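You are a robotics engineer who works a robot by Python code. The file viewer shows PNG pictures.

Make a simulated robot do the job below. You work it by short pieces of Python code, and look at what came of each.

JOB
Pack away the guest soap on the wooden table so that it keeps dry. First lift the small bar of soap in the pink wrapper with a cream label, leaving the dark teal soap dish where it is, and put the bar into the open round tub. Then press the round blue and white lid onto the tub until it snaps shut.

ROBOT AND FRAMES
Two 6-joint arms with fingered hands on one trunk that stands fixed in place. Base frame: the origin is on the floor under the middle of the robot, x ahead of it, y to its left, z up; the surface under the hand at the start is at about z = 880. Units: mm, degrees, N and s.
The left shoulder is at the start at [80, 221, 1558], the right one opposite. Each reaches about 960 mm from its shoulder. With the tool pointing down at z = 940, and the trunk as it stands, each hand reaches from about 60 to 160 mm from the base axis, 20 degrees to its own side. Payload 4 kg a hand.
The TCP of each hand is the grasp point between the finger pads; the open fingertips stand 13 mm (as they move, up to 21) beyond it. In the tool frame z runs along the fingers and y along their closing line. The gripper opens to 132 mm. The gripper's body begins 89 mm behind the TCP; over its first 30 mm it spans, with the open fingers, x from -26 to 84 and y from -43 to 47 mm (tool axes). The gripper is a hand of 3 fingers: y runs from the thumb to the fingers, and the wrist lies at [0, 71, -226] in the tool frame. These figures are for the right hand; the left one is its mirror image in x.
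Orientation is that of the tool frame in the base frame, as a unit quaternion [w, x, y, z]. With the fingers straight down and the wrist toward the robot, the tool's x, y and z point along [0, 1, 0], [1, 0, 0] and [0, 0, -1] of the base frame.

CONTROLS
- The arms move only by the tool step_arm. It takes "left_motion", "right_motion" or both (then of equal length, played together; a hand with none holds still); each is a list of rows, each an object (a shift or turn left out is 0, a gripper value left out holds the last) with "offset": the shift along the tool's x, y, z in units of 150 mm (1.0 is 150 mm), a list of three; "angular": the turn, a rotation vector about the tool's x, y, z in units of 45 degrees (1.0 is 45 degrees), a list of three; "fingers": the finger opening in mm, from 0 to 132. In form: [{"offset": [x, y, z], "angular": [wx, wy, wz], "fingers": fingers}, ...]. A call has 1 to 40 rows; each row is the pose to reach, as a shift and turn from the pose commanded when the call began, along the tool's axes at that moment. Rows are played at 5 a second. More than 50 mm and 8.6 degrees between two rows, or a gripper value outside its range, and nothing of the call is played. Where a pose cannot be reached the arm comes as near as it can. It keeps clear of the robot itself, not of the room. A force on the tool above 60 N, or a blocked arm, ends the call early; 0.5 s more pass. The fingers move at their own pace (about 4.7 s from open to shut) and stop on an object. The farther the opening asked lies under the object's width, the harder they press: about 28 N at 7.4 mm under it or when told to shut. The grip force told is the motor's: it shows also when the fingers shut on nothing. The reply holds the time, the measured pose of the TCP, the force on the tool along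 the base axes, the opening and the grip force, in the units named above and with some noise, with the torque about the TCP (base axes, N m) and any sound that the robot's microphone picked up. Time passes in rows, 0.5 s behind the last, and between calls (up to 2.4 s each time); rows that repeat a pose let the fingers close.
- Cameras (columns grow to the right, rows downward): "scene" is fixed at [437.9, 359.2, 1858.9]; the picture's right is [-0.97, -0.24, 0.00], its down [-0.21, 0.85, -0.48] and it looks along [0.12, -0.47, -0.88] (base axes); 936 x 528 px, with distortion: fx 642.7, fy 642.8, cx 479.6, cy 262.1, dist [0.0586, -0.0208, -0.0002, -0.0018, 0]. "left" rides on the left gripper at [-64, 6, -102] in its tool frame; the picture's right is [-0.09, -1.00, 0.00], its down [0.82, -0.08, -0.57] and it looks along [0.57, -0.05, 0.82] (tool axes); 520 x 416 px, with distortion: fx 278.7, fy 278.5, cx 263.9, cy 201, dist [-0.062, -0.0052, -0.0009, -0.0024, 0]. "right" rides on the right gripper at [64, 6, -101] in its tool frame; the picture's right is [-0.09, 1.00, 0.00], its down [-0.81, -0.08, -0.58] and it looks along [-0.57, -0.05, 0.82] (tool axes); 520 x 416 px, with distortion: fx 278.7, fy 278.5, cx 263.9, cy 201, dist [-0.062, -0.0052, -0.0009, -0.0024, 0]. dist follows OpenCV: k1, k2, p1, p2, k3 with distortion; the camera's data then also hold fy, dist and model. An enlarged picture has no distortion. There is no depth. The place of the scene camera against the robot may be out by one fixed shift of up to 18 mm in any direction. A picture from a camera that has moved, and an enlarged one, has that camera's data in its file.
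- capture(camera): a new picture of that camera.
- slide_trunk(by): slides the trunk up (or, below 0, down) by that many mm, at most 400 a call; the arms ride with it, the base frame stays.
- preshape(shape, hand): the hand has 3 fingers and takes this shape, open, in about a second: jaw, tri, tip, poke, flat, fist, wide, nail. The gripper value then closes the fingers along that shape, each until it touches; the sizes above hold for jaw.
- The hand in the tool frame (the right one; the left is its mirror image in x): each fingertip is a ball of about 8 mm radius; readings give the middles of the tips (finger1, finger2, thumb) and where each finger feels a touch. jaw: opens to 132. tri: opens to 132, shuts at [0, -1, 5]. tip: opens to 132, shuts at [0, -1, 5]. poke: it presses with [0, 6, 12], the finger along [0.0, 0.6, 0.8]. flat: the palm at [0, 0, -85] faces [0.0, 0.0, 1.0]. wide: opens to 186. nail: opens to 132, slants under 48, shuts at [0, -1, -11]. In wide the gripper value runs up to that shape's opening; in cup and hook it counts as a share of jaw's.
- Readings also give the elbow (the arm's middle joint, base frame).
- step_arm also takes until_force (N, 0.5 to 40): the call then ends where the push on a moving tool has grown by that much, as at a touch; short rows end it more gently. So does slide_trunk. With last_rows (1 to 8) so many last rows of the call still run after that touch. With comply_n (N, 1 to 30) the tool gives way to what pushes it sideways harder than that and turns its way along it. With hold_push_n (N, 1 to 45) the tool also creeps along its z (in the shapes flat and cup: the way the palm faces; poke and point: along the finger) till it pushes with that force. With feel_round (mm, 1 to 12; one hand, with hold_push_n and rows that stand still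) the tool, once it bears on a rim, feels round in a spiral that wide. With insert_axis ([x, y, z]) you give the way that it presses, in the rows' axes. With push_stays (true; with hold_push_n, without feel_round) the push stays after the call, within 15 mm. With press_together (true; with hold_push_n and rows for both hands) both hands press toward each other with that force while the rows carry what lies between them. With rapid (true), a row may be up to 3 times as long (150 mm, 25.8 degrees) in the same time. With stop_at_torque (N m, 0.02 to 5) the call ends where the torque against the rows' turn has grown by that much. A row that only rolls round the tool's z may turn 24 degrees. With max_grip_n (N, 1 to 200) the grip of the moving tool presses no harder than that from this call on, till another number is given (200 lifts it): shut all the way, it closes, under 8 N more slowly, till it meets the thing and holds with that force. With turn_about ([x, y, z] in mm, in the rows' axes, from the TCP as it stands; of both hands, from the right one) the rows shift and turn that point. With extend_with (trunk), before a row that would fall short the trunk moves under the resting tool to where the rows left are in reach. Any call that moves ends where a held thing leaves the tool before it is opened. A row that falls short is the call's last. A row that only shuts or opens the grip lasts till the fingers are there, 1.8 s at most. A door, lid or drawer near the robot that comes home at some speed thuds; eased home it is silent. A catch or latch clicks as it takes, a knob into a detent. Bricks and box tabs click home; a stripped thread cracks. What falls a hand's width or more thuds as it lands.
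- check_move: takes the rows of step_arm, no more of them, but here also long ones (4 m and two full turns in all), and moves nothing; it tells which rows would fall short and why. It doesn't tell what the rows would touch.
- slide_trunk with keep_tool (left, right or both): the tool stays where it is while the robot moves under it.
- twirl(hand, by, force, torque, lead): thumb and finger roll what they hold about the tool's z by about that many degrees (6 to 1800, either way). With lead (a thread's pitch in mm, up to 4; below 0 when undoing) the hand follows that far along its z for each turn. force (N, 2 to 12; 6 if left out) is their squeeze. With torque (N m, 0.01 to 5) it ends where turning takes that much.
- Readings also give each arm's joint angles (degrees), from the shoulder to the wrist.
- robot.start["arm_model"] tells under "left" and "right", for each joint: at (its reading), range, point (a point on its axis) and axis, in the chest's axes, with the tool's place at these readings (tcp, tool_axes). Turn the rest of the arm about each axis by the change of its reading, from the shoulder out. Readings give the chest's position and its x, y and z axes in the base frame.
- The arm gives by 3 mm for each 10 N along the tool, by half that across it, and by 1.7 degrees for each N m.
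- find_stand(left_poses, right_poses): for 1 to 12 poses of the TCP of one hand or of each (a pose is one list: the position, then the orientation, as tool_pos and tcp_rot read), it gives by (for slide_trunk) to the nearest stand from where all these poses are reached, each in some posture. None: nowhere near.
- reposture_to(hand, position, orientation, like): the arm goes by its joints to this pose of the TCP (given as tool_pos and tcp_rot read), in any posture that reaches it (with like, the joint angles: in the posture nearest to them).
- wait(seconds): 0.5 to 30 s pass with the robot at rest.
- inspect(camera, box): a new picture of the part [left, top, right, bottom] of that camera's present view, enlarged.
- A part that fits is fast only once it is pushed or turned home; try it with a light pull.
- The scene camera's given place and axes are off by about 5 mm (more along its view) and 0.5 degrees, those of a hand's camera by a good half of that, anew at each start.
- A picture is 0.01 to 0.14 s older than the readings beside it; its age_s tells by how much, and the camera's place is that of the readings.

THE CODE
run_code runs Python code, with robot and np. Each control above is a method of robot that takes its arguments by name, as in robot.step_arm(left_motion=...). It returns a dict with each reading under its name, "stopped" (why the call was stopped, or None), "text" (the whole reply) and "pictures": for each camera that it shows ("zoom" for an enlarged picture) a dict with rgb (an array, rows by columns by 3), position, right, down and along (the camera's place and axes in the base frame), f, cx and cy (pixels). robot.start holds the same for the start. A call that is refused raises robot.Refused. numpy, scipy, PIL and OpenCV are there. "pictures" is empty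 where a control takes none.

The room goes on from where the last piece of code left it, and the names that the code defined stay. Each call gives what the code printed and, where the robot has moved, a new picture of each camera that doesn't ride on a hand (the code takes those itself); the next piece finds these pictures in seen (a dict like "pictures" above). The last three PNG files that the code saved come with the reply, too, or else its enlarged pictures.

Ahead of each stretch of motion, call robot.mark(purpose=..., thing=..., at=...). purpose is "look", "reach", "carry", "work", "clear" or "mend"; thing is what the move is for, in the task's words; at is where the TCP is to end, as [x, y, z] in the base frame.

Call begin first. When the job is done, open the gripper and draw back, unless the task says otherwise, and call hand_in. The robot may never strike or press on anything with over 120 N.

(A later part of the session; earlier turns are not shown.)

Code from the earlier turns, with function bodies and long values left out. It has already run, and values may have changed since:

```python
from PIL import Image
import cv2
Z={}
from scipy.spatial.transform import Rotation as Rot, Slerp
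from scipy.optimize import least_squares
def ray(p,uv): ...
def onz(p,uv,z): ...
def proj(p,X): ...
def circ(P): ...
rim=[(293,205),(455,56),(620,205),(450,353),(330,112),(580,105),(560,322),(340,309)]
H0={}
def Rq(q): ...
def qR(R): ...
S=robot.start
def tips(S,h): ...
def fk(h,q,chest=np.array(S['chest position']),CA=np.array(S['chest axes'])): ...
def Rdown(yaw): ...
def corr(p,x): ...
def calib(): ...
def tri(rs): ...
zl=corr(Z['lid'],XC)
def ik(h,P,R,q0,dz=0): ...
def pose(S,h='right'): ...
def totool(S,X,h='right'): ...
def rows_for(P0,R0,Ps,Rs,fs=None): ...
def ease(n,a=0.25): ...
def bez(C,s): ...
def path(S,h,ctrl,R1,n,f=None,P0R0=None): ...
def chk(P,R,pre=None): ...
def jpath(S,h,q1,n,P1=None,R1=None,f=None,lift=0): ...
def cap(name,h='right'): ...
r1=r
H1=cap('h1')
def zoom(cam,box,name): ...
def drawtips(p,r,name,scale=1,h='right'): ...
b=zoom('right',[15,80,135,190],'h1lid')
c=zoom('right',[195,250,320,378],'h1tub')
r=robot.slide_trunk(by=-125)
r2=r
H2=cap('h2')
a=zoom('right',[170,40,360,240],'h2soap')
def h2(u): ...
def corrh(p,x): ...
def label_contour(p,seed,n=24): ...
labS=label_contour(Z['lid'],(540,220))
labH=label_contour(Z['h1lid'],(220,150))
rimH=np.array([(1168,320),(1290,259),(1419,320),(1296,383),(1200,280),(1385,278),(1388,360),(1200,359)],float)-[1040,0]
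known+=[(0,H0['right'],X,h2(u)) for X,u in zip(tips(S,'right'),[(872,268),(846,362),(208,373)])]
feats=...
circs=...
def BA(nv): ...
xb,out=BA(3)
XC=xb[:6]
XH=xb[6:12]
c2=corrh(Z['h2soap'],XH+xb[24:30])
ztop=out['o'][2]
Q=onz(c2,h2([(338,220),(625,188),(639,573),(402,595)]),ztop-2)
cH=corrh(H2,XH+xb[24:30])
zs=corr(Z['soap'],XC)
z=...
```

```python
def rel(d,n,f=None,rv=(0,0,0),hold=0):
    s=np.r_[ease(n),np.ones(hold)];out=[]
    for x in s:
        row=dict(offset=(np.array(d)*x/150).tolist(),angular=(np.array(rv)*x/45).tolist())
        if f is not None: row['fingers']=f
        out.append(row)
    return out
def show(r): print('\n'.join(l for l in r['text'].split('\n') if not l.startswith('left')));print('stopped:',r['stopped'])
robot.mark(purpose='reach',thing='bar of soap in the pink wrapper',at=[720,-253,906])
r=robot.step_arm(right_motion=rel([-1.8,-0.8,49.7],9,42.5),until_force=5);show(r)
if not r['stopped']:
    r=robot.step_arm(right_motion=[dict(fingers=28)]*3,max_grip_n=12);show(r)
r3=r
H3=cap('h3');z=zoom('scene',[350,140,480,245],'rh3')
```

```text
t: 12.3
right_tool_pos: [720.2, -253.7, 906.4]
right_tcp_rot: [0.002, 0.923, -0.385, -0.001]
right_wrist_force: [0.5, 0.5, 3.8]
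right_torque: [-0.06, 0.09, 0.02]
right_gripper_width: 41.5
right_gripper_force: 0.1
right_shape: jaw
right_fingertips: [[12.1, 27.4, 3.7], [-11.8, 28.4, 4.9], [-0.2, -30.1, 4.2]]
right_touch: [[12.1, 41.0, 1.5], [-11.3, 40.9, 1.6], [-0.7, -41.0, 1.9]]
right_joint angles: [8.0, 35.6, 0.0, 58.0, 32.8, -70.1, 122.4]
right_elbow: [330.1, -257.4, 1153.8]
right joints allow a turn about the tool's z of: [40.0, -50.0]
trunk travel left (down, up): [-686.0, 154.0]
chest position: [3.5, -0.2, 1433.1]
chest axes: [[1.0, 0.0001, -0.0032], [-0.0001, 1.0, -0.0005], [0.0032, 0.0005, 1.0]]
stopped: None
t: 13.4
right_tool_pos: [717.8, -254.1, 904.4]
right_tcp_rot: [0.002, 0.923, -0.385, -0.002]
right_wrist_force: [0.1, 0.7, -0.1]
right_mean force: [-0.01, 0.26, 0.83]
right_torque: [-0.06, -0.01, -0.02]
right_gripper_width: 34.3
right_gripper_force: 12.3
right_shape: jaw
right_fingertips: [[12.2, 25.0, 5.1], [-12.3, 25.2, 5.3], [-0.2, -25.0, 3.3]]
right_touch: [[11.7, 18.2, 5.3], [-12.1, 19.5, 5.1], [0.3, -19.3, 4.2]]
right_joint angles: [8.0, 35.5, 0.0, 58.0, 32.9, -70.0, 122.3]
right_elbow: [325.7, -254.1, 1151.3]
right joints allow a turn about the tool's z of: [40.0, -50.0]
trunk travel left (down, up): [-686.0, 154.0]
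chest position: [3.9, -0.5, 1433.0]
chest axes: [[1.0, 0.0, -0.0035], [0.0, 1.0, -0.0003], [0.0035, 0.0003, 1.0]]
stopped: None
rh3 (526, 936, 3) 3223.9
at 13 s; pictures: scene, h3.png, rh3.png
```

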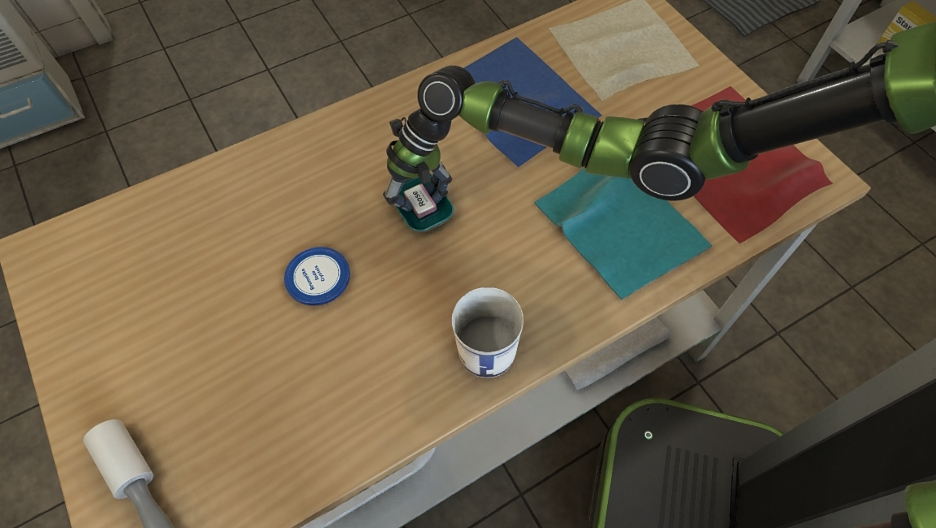

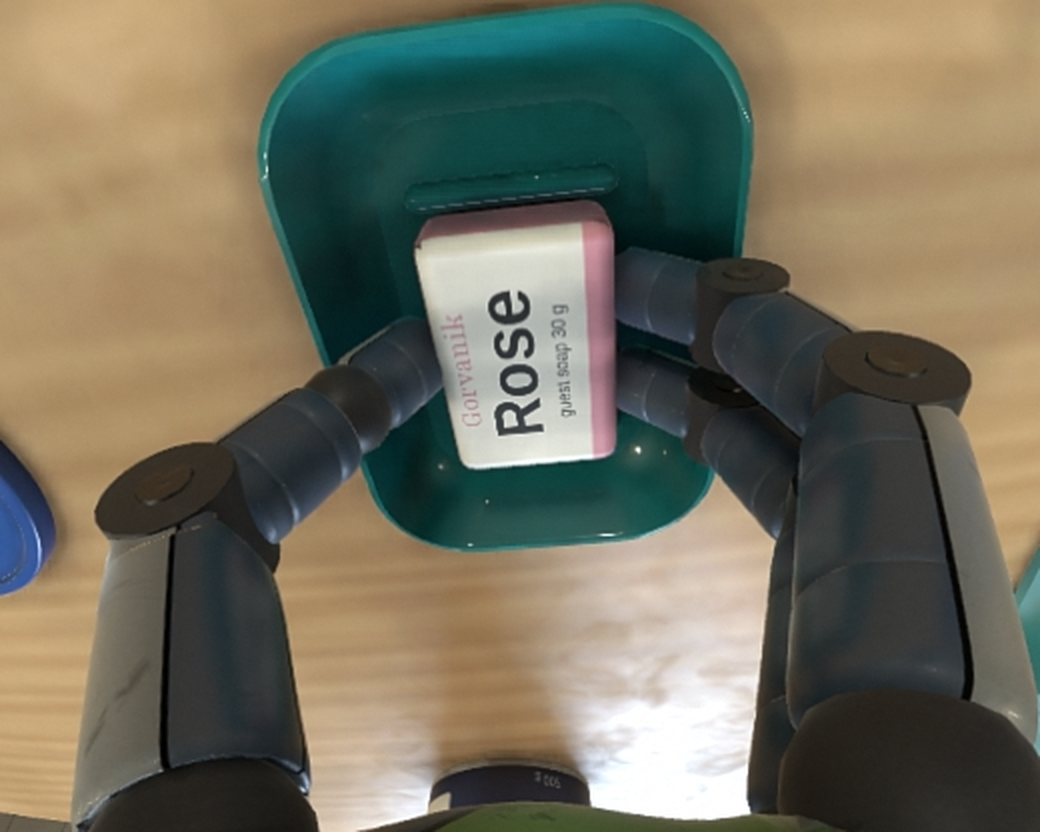

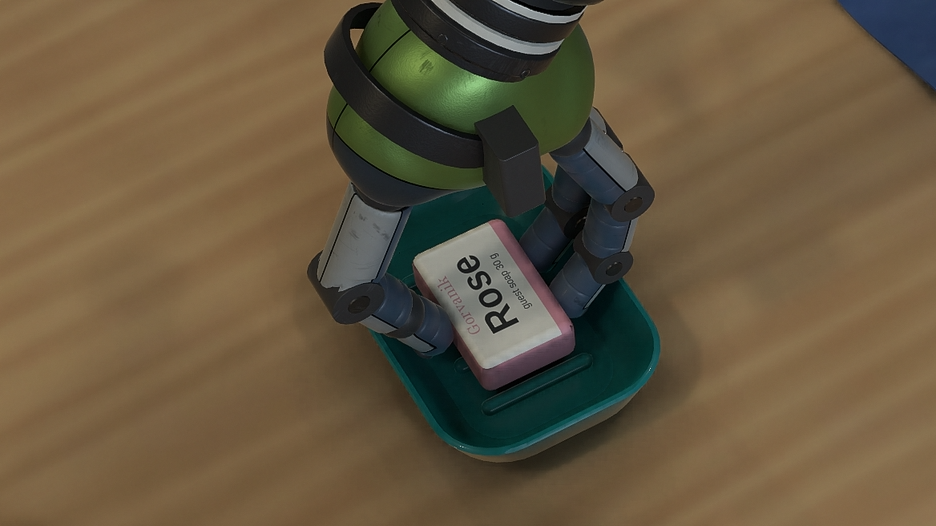

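```python
ctrl=[[719,-254,1030],[700,-230,1090],[560,-45,1080],[535,-10.5,1034]]
Pc=np.array([719,-254,905.]);Rc=pose(r3)[1]
B=bez([Pc]+ctrl,ease(18));print(np.c_[np.linalg.norm(B[:,:2]-[535,-10.5],axis=1),B[:,2]].T)
rr=path(r3,'right',ctrl,Rdown(-135),18,P0R0=(Pc,Rc))
c=robot.check_move(right_motion=rr)['text'];print(c)
if c.startswith('every row'):
    robot.mark(purpose='carry',thing='bar of soap into the open round tub',at=[535,-10,990])
    r=robot.step_arm(right_motion=rr);show(r);r4=r
    H4=cap('h4');z=zoom('scene',[410,200,570,385],'rh4')
```

```text
[[ 305.19  305.04  304.26  301.48  293.72  278.75  256.53  229.55  200.27
   170.    139.35  108.65   78.11   48.83   26.07   10.72    2.44    0.  ]
 [ 908.41  918.65  935.7   959.42  988.2  1014.89 1035.94 1050.49 1059.65
  1064.75 1066.71 1066.02 1062.81 1057.   1049.79 1042.38 1036.39 1034.  ]]
every row is in reach
right fingertips at the last pose, as now bent (base frame): [[526.0, -36.0, 1028.0], [509.0, -19.0, 1028.0], [553.0, 8.0, 1030.0]]
t: 17.4
right_tool_pos: [536.4, -9.6, 1034.7]
right_tcp_rot: [-0.002, 0.923, -0.385, 0.002]
right_wrist_force: [-0.1, -0.9, -1.3]
right_torque: [-0.02, 0.01, 0.0]
right_gripper_width: 34.3
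right_gripper_force: 12.3
right_shape: jaw
right_fingertips: [[12.2, 25.0, 5.1], [-12.3, 25.2, 5.3], [-0.2, -25.0, 3.3]]
right_touch: [[11.1, 19.0, 5.5], [-12.1, 19.2, 5.5], [0.4, -18.5, 3.9]]
right_joint angles: [-21.7, 15.7, 0.0, 112.0, 14.6, -89.5, 161.9]
right_elbow: [210.1, -168.8, 1083.8]
right joints allow a turn about the tool's z of: [10.0, -60.0]
trunk travel left (down, up): [-686.0, 154.0]
chest position: [3.6, 2.0, 1433.4]
chest axes: [[1.0, 0.0, -0.0029], [0.0, 1.0, -0.0009], [0.0029, 0.0009, 1.0]]
stopped: None
rh4 (526, 936, 3) 1829.0
at 17 s; pictures: scene, h4.png, rh4.png
```

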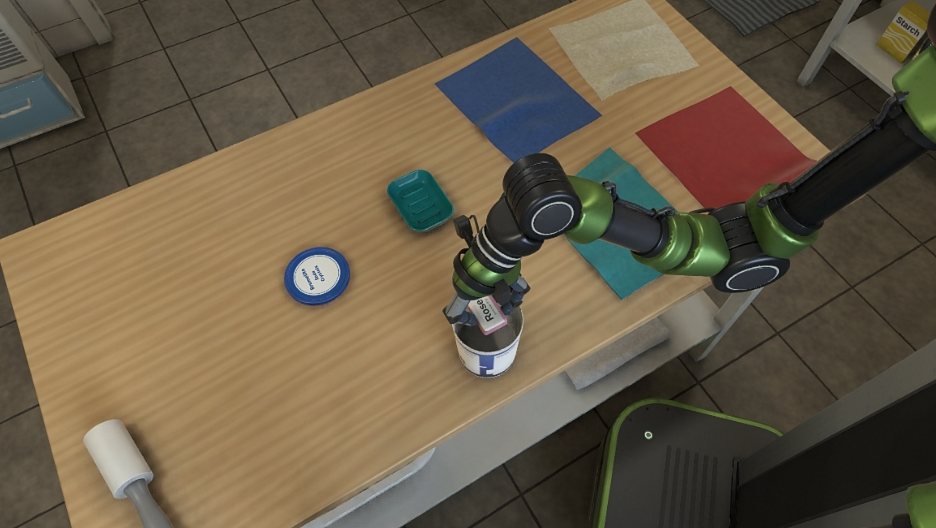

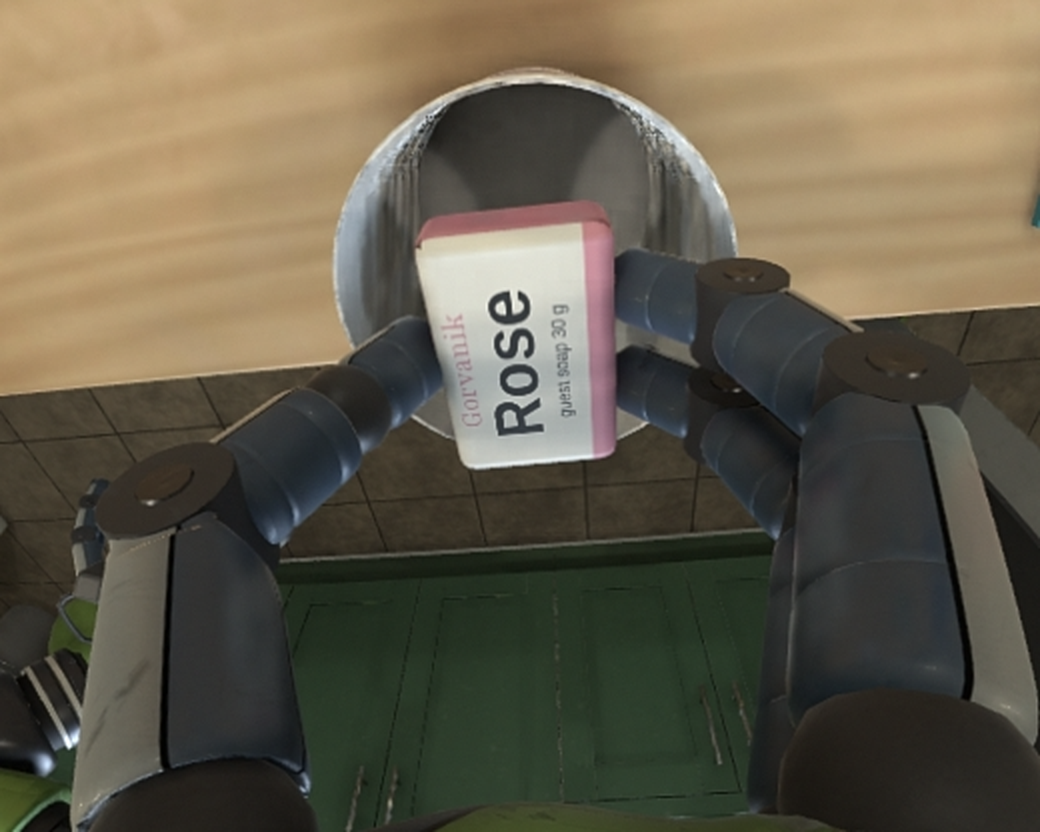

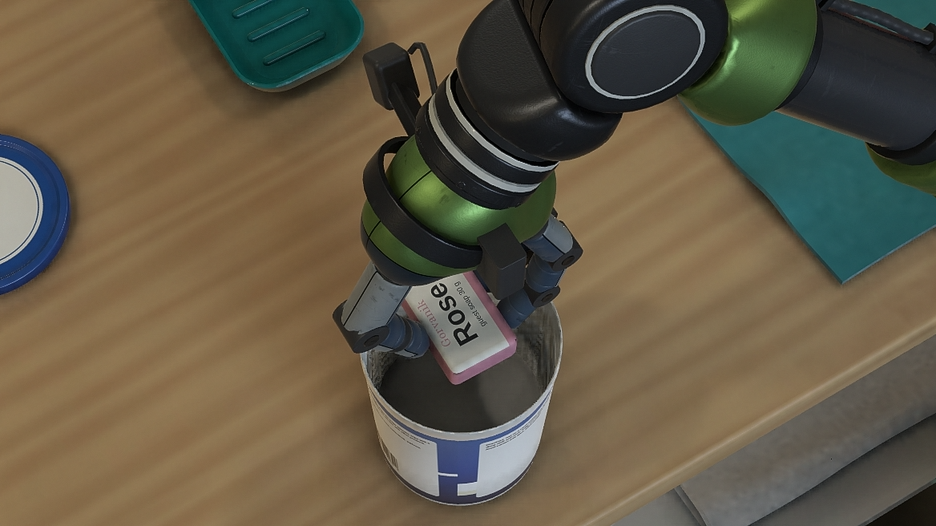

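```python
z=zoom('right',[150,20,390,245],'h4z');Image.fromarray(z['rgb']).resize((1040,834),Image.LANCZOS).save('h4z.png')
c4=corrh(H4,XH)
rim4=h2([(333,270),(352,185),(410,117),(470,83),(600,84),(665,120),(715,180),(737,245),(352,345),(430,428),(635,431)])
print(circ(onz(c4,rim4,1008.3)))
def onx(c,r,u,x):
    P,R=pose(r);o=R.inv().apply(c['position']-P);v=R.inv().apply(ray(c,u))
    return o+v*((x-o[0])/v[:,:1])
c1=corrh(H1,XH);zr1=corr(Z['rh1'],XC)
for nm,xx,u4,u1,us in (('dip',20,(742,276),(769,274),(656,342)),('pip',22,(893,360),(923,364),(674,252)),('th',11,(164,486),(146,489),(320,376))):
    print(nm,'34:',onx(c4,r4,h2(u4),xx),'45:',onx(c1,r1,h2(u1),xx),onx(zr1,r1,us,-xx))
print(onx(c4,r4,h2([(696,277),(790,277)]),20),onx(c4,r4,h2([(822,362),(971,380)]),22),onx(c4,r4,h2([(96,505),(235,470)]),11))
print('thumb ball',onx(c4,r4,h2([(345,405)]),0))
```

```text
h4z (417, 520, 3) 495.6
(array([534.7, -10.8]), np.float64(51.4), np.float64(0.26))
dip 34: [[ 20.    39.84 -13.27]] 45: [[ 20.    43.27 -12.94]] [[-20.    43.33 -13.79]]
pip 34: [[ 22.    48.48 -46.22]] 45: [[ 22.    50.25 -47.54]] [[-22.    50.58 -49.43]]
th 34: [[ 11.   -52.16 -46.99]] 45: [[ 11.   -56.38 -47.48]] [[-11.   -55.62 -48.95]]
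[[ 20.    32.03 -12.08]
 [ 20.    47.58 -15.27]] [[ 22.    39.66 -45.36]
 [ 22.    55.24 -51.8 ]] [[ 11.   -61.33 -50.19]
 [ 11.   -42.1  -44.49]]
thumb ball [[ -0.   -36.91 -13.67]]
at 17 s; pictures: h4z.png
```

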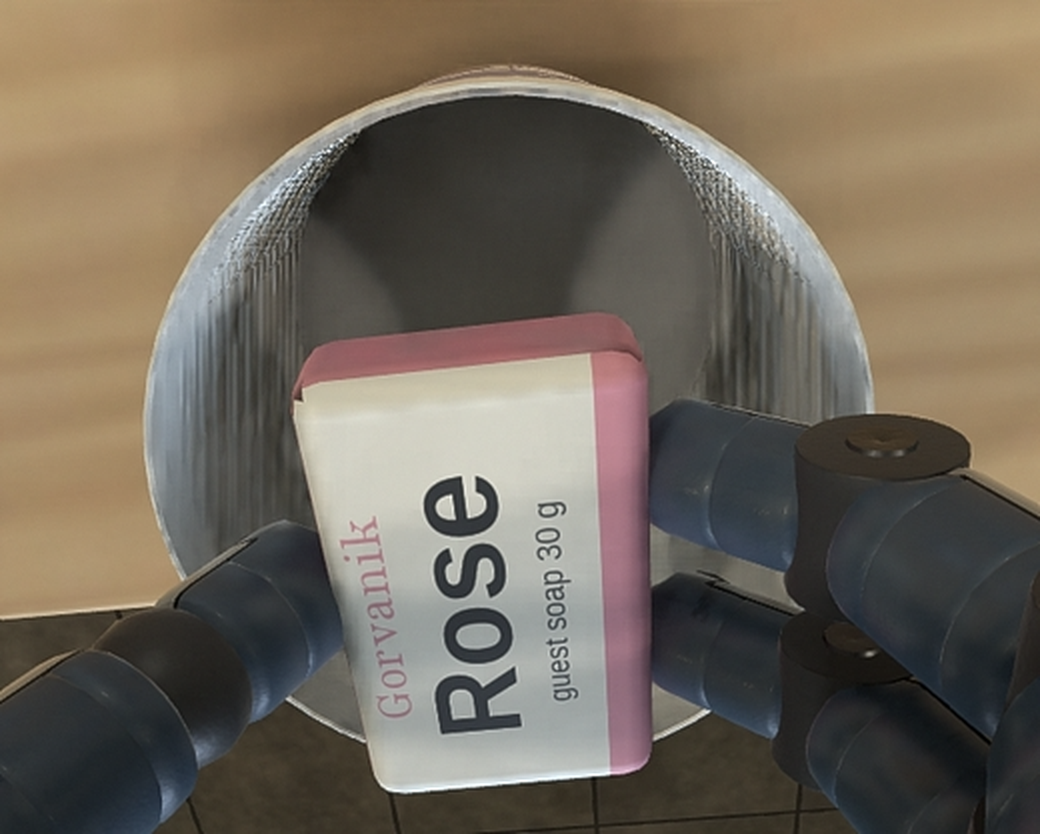

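```python
robot.mark(purpose='carry',thing='bar of soap into the open round tub',at=[536,-10,995])
r=robot.step_arm(right_motion=rel([0,0,39.5],8),until_force=2);show(r)
H5=cap('h5')
if not r['stopped']:
    robot.mark(purpose='clear',thing='bar of soap in the open round tub',at=[536,-10,995])
    r=robot.step_arm(right_motion=[dict(fingers=41)]*2);show(r)
    H6=cap('h6')
r6=r
```

```text
t: 19.9
right_tool_pos: [536.2, -8.5, 994.4]
right_tcp_rot: [-0.002, 0.923, -0.385, 0.002]
right_wrist_force: [0.7, -0.4, 1.1]
right_torque: [0.0, -0.03, -0.01]
right_gripper_width: 34.3
right_gripper_force: 12.6
right_shape: jaw
right_fingertips: [[12.2, 25.0, 5.1], [-12.3, 25.2, 5.3], [-0.2, -25.0, 3.3]]
right_touch: [[10.9, 18.7, 5.1], [-12.9, 18.9, 5.2], [-0.4, -18.4, 4.1]]
right_joint angles: [-21.8, 12.8, 0.0, 108.4, 14.7, -83.3, 160.4]
right_elbow: [187.2, -174.8, 1075.3]
right joints allow a turn about the tool's z of: [10.0, -70.0]
trunk travel left (down, up): [-686.0, 154.0]
chest position: [3.7, 2.1, 1433.4]
chest axes: [[1.0, 0.0, -0.003], [0.0, 1.0, -0.001], [0.003, 0.001, 1.0]]
stopped: None
t: 21.8
right_tool_pos: [535.4, -7.1, 996.1]
right_tcp_rot: [-0.006, 0.923, -0.385, 0.003]
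right_wrist_force: [0.7, 0.9, 4.9]
right_mean force: [0.14, 0.0, 2.14]
right_torque: [0.1, -0.11, 0.05]
right_gripper_width: 39.6
right_gripper_force: 0.0
right_shape: jaw
right_fingertips: [[11.9, 25.8, 4.7], [-12.0, 26.0, 5.1], [0.0, -26.6, 3.0]]
right_touch: [[14.6, 49.2, -9.6], [-14.1, 49.5, -9.9], [-0.1, -44.4, -9.6]]
right_joint angles: [-21.7, 12.7, 0.0, 108.6, 14.8, -83.1, 160.3]
right_elbow: [188.9, -178.7, 1076.5]
right joints allow a turn about the tool's z of: [10.0, -70.0]
trunk travel left (down, up): [-686.0, 154.0]
chest position: [3.1, 2.1, 1433.5]
chest axes: [[1.0, 0.0, -0.0025], [0.0, 1.0, -0.001], [0.0025, 0.001, 1.0]]
stopped: None
at 22 s; pictures: scene, h5.png, h6.png
```

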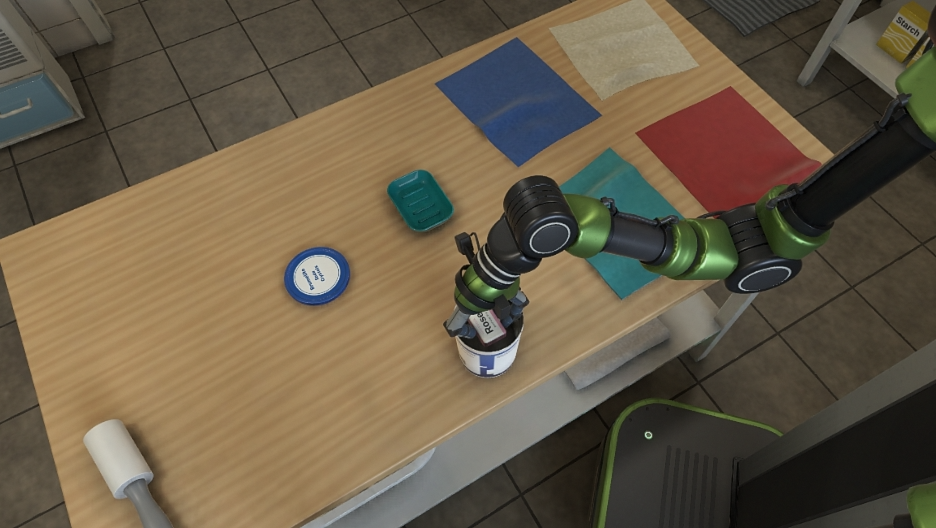

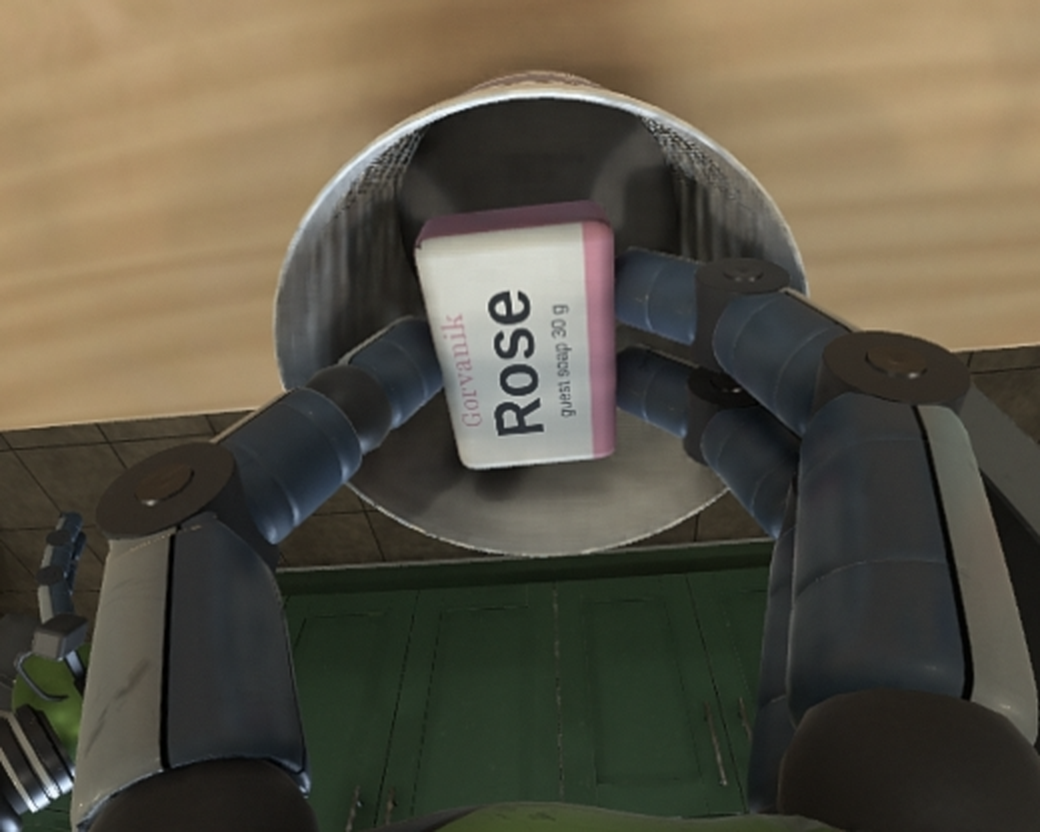

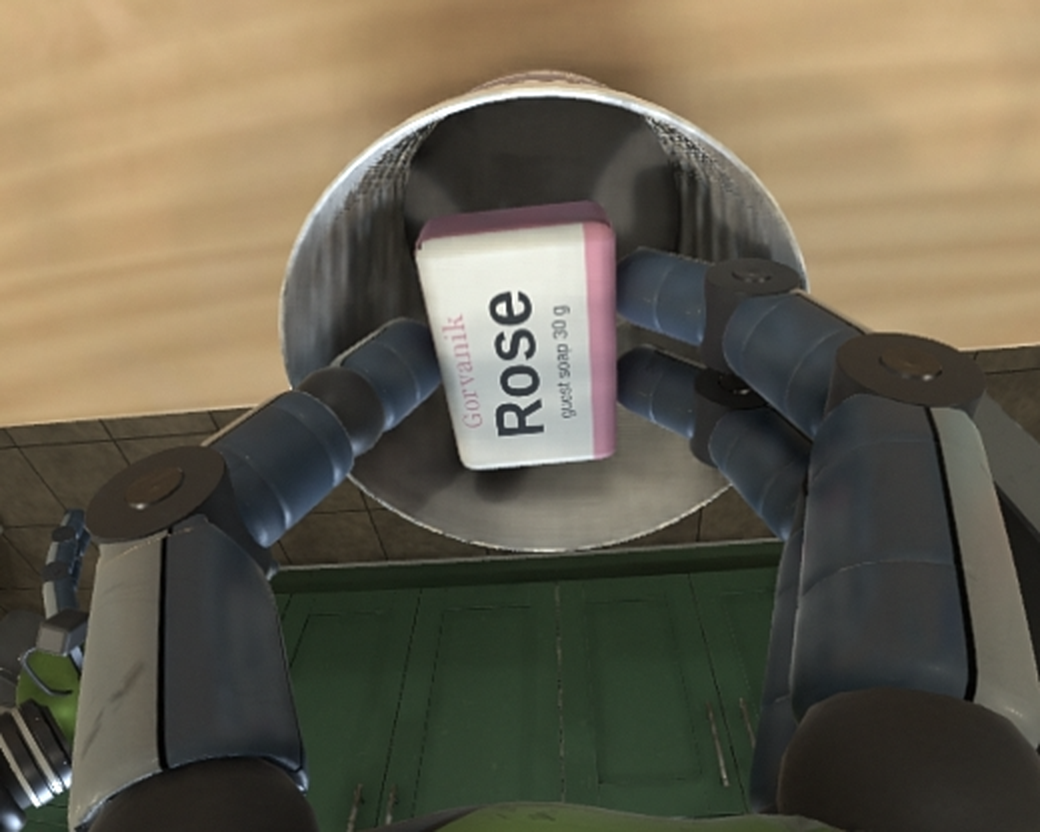

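```python
robot.mark(purpose='clear',thing='bar of soap in the open round tub',at=[536,-9,1001])
r=robot.step_arm(right_motion=rel([0,0,-6],4));show(r);r7=r
H7=cap('h7');z=zoom('scene',[420,260,560,390],'rh7')
```

```text
t: 23.5
right_tool_pos: [534.5, -10.9, 1000.7]
right_tcp_rot: [0.002, 0.923, -0.385, 0.001]
right_wrist_force: [0.8, 0.1, -0.5]
right_torque: [0.01, 0.0, -0.01]
right_gripper_width: 39.6
right_gripper_force: 0.1
right_shape: jaw
right_fingertips: [[11.7, 26.4, 5.4], [-12.0, 26.0, 5.1], [0.0, -26.6, 3.0]]
right_joint angles: [-21.9, 13.2, 0.0, 109.0, 14.3, -84.6, 160.7]
right_elbow: [194.8, -180.8, 1074.3]
right joints allow a turn about the tool's z of: [10.0, -70.0]
trunk travel left (down, up): [-686.0, 154.0]
chest position: [3.4, 2.1, 1433.3]
chest axes: [[1.0, 0.0, -0.0027], [0.0, 1.0, -0.001], [0.0027, 0.001, 1.0]]
stopped: None
rh7 (526, 936, 3) 2605.3
at 24 s; pictures: scene, h7.png, rh7.png
```

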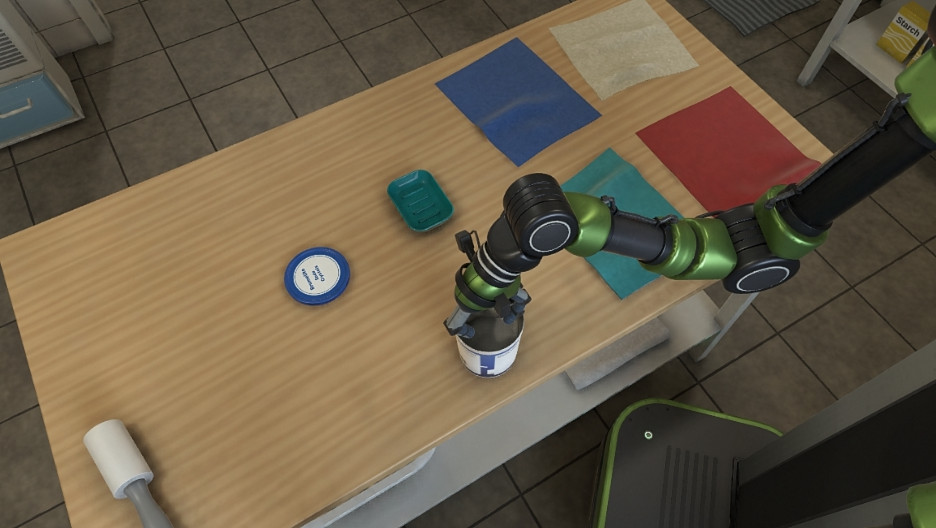

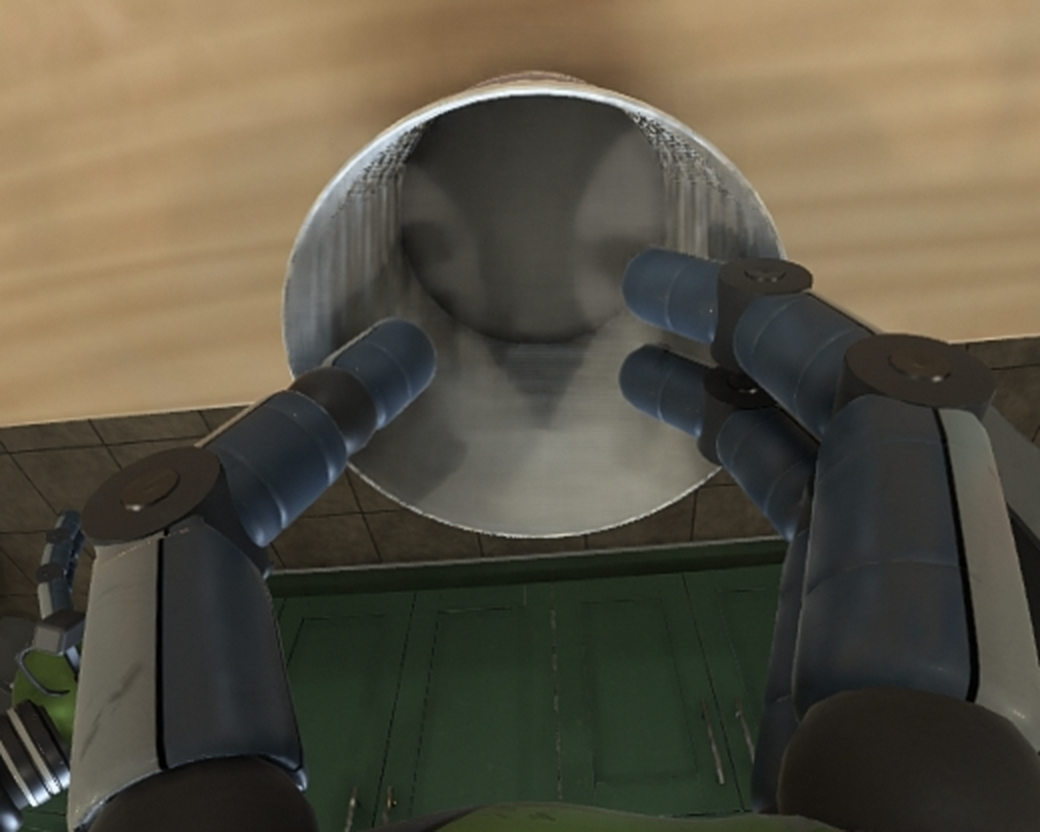

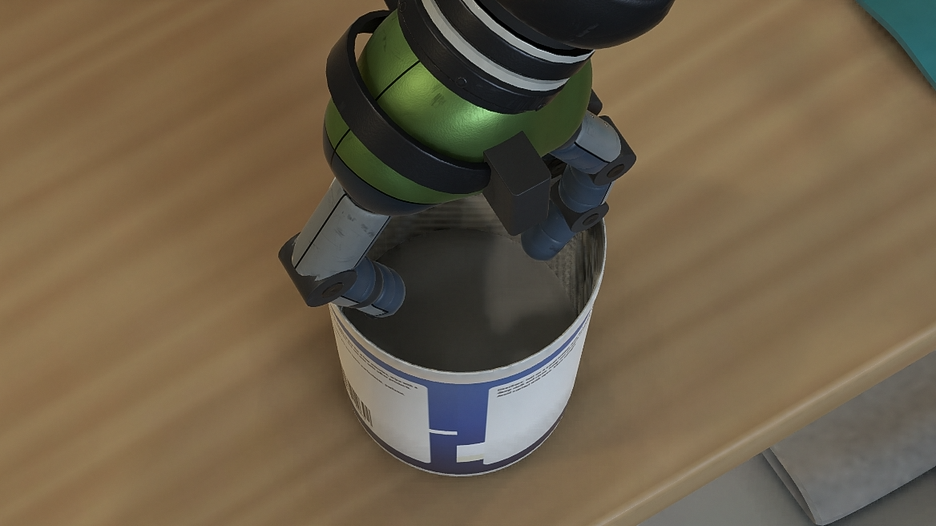

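```python
zt=corr(Z['tub'],XC);c7=corrh(H7,XH)
fl=[(445,189),(400,199),(360,225),(335,258),(500,197),(545,222),(575,260)]
fl7=h2([(402,240),(420,285),(460,322),(540,343),(600,330),(410,160),(660,170)])
for z in (885,895,905,915,925,935):
    print(z,circ(onz(zt,fl,z)),circ(onz(c7,fl7,z)))
z=zoom('right',[180,30,360,190],'h7z')
im=np.clip(z['rgb'].astype(float)*2,0,255).astype(np.uint8);Image.fromarray(im).resize((1040,834),Image.LANCZOS).save('h7z.png')
now=robot.capture(camera='scene')['pictures']['scene']
d=np.abs(cv2.GaussianBlur(now['rgb'],(3,3),0).astype(int)-cv2.GaussianBlur(S['pictures']['scene']['rgb'],(3,3),0)).clip(0,85)*3
Image.fromarray(d.astype(np.uint8)).save('diff.png')
L7=cap('l7','left')
```

```text
885 (array([538., -23.]), np.float64(47.2), np.float64(0.11)) (array([525.6,  -3.8]), np.float64(52.9), np.float64(0.65))
895 (array([537.1, -19.1]), np.float64(46.7), np.float64(0.11)) (array([527.7,  -6.2]), np.float64(50.5), np.float64(0.62))
905 (array([536.2, -15.1]), np.float64(46.3), np.float64(0.11)) (array([529.9,  -8.6]), np.float64(48.1), np.float64(0.59))
915 (array([535.2, -11.2]), np.float64(45.8), np.float64(0.11)) (array([532., -11.]), np.float64(45.7), np.float64(0.56))
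925 (array([534.3,  -7.2]), np.float64(45.3), np.float64(0.11)) (array([534.2, -13.4]), np.float64(43.3), np.float64(0.53))
935 (array([533.4,  -3.3]), np.float64(44.8), np.float64(0.1)) (array([536.3, -15.8]), np.float64(40.9), np.float64(0.5))
h7z (417, 520, 3) 699.7
at 24 s; pictures: h7z.png, diff.png, l7.png
```

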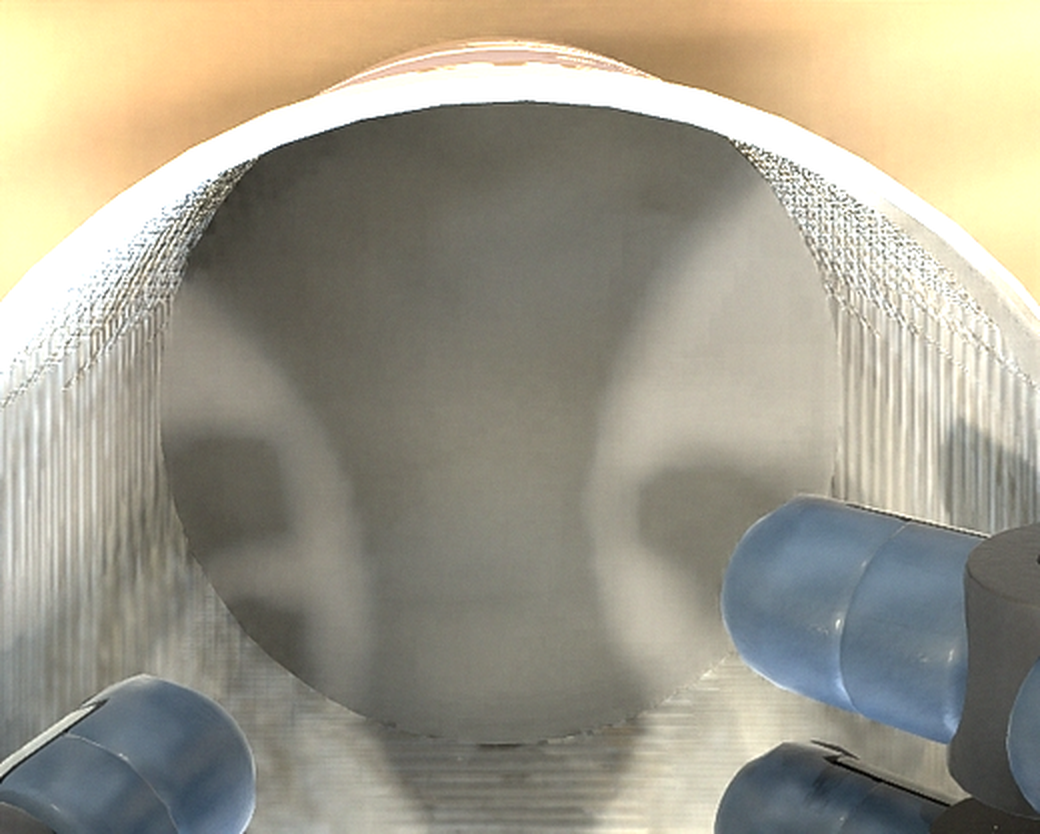

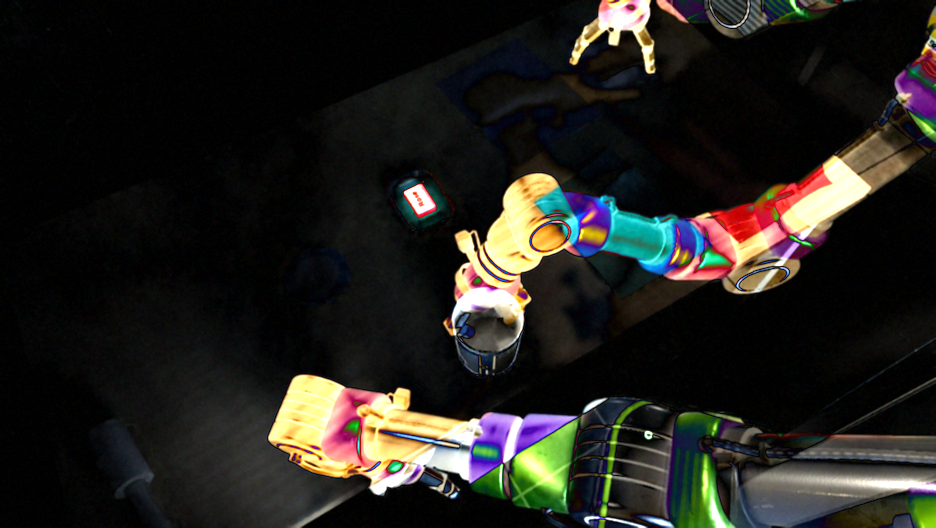

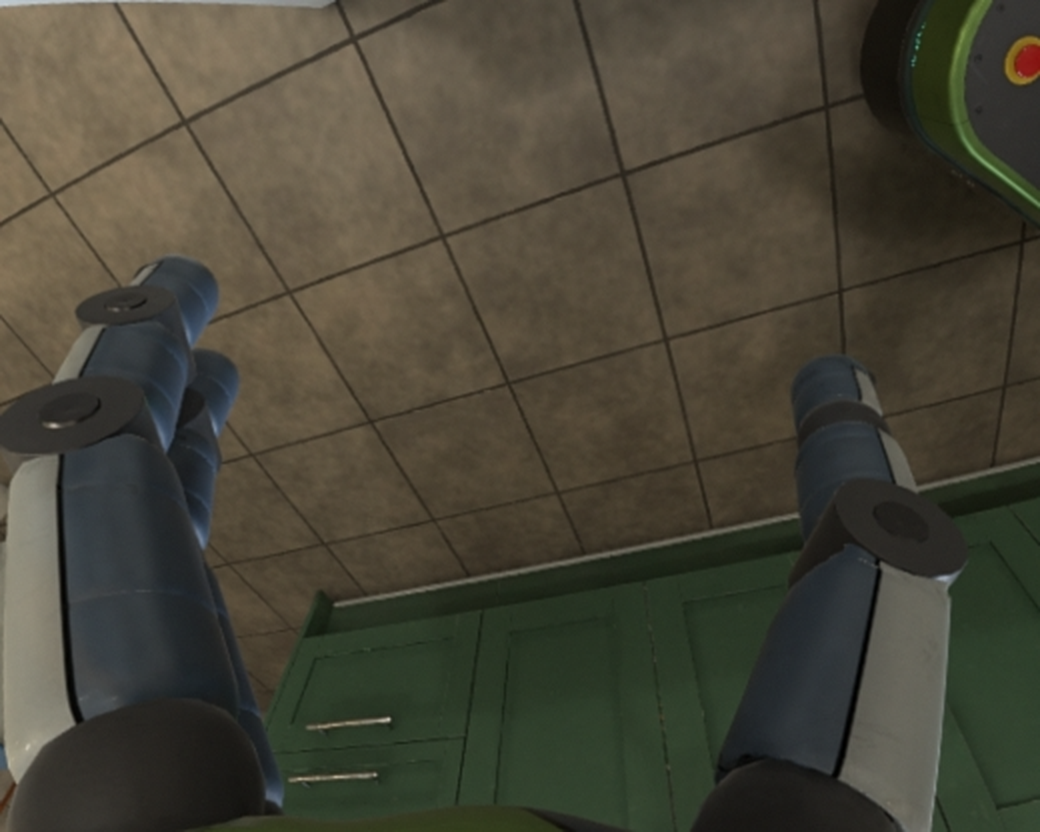

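```python
ctrl=[[535,-10,1075],[560,-15,1080],[720,-48,1050],[800,-63,985]]
n=18
P7,R7=pose(r7)
B=bez([P7]+ctrl,ease(n));print(np.c_[np.linalg.norm(B[:,:2]-[533,-11],axis=1),B[:,2]].T)
fs=[41 if i<4 else 124 for i in range(n)]
rr=path(r7,'right',ctrl,Rdown(-150),n,fs)
c=robot.check_move(right_motion=rr)['text'];print(c)
if c.startswith('every row'):
    robot.mark(purpose='reach',thing='round blue and white lid',at=[849,-71,896])
    r=robot.step_arm(right_motion=rr);show(r);r8=r
    H8=cap('h8');z=zoom('scene',[430,275,550,390],'tub8')
```

```text
[[   1.54    1.83    3.3     9.55   27.66   51.45   75.69   99.71  123.43
   146.83  169.92  192.62  214.87  235.93  252.2   263.4   269.9   272.02]
 [1003.4  1011.49 1024.89 1042.58 1057.   1061.26 1060.33 1056.78 1051.59
  1045.14 1037.6  1029.   1019.28 1008.6   999.02  991.5   986.67  985.  ]]
every row is in reach
right fingertips at the last pose, as now bent (base frame): [[784.0, -85.0, 980.0], [773.0, -63.0, 980.0], [825.0, -47.0, 982.0]]
t: 27.7
right_tool_pos: [800.9, -60.2, 986.2]
right_tcp_rot: [-0.002, 0.867, -0.498, 0.004]
right_wrist_force: [-0.9, -0.3, 0.1]
right_torque: [0.0, 0.02, 0.0]
right_gripper_width: 122.9
right_gripper_force: 0.0
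right_shape: jaw
right_fingertips: [[11.8, 69.9, 4.4], [-12.3, 70.2, 5.1], [-0.4, -70.5, 3.9]]
right_joint angles: [-10.8, 53.1, 0.0, 39.0, 15.3, -54.1, 155.8]
right_elbow: [396.2, -159.9, 1233.1]
right joints allow a turn about the tool's z of: [10.0, -20.0]
trunk travel left (down, up): [-686.0, 154.0]
chest position: [5.2, 2.0, 1434.0]
chest axes: [[1.0, 0.0, -0.0038], [0.0, 1.0, -0.0009], [0.0038, 0.0009, 1.0]]
stopped: None
tub8 (526, 936, 3) 2945.9
at 28 s; pictures: scene, h8.png, tub8.png
```

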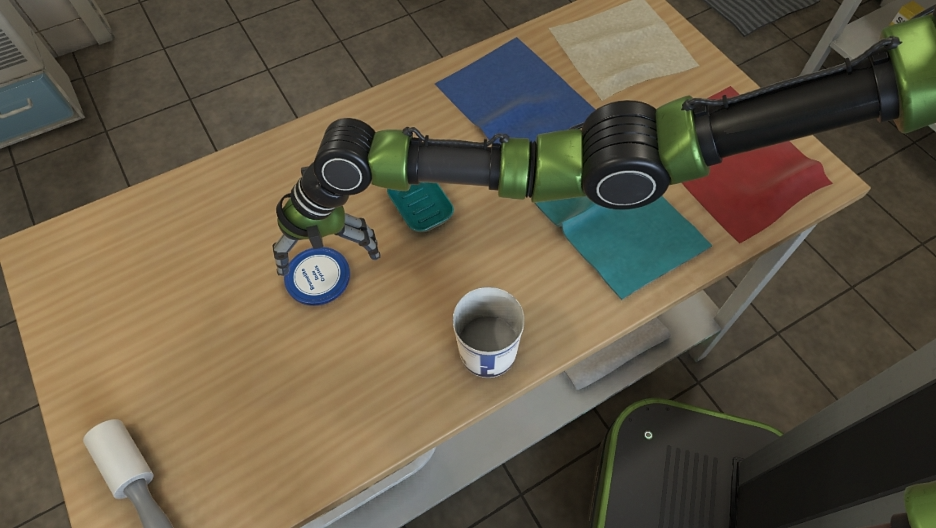

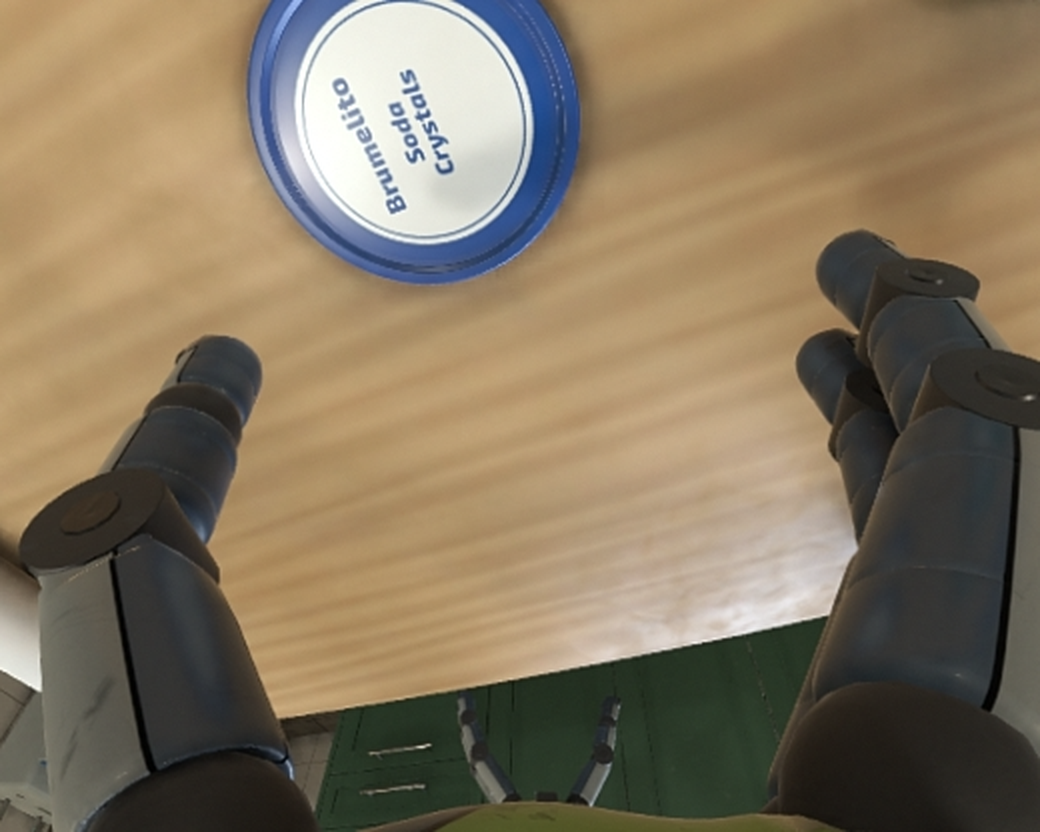

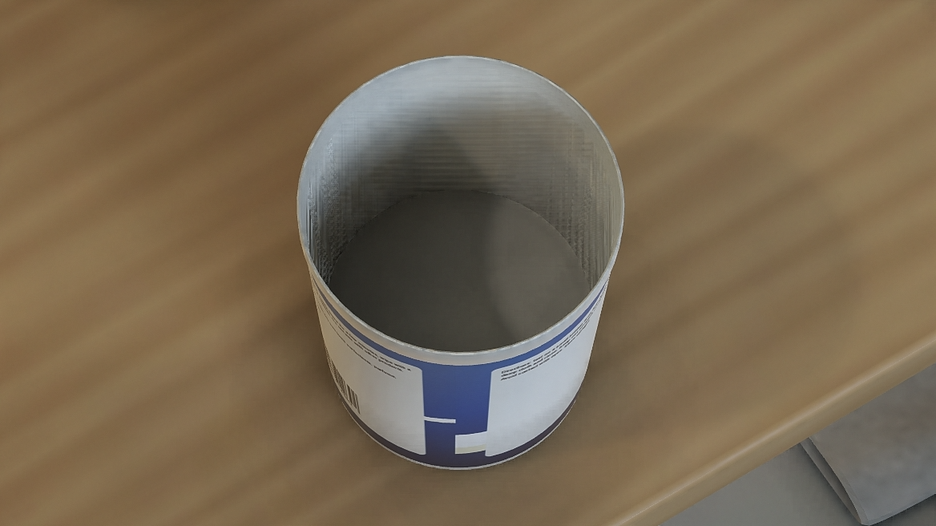

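```python
c8=corrh(H8,XH)
print('label',circ(onz(c8,h2([(294,110),(534,125),(428,243),(330,195),(510,195),(320,25),(495,25)]),890)))
print('outer',circ(onz(c8,h2([(247,90),(580,125),(428,284),(290,215),(540,228),(270,0),(540,5)]),891)))
rim8=np.array(rim,float)+[4,-0.7]
print('tub',circ(onz(corr(Z['tub8'],XC),rim8,1008.3)))
robot.mark(purpose='reach',thing='round blue and white lid',at=[849,-71,896])
r=robot.slide_trunk(by=-290,keep_tool='right');print(r['text']);r9=r
H9=cap('h9')
```

```text
label (array([849.1, -72.2]), np.float64(39.3), np.float64(0.42))
outer (array([849. , -70.9]), np.float64(54.3), np.float64(0.47))
tub (array([533.6, -11. ]), np.float64(51.5), np.float64(0.28))
t: 32.5
left_tool_pos: [577.6, 401.6, 525.2]
left_tcp_rot: [0.015, 0.574, 0.819, 0.02]
left_wrist_force: [0.1, 0.6, -0.5]
left_torque: [0.01, -0.01, -0.01]
left_gripper_width: 132.0
left_gripper_force: 0.0
left_shape: jaw
left_fingertips: [[-11.7, 73.5, 4.9], [11.8, 73.8, 4.8], [0.0, -75.2, 4.2]]
left_joint angles: [20.0, 38.3, 0.0, 38.4, 0.0, -113.7, -0.1]
left_elbow: [326.3, 314.5, 873.9]
right_tool_pos: [800.2, -59.6, 986.4]
right_tcp_rot: [-0.002, 0.867, -0.498, 0.004]
right_wrist_force: [-0.2, -0.4, 0.2]
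right_torque: [0.01, 0.01, 0.02]
right_gripper_width: 122.9
right_gripper_force: 0.0
right_shape: jaw
right_fingertips: [[11.8, 69.9, 4.4], [-12.3, 70.2, 5.1], [-0.4, -70.5, 3.9]]
right_joint angles: [-10.8, 69.4, 0.0, 56.1, 12.3, -86.6, 164.1]
right_elbow: [437.2, -157.3, 1047.3]
trunk travel left (down, up): [-396.0, 444.0]
chest position: [4.0, 0.9, 1143.0]
chest axes: [[1.0, 0.0, -0.004], [0.0, 1.0, -0.001], [0.004, 0.001, 1.0]]
at 32 s; pictures: scene, h9.png
```

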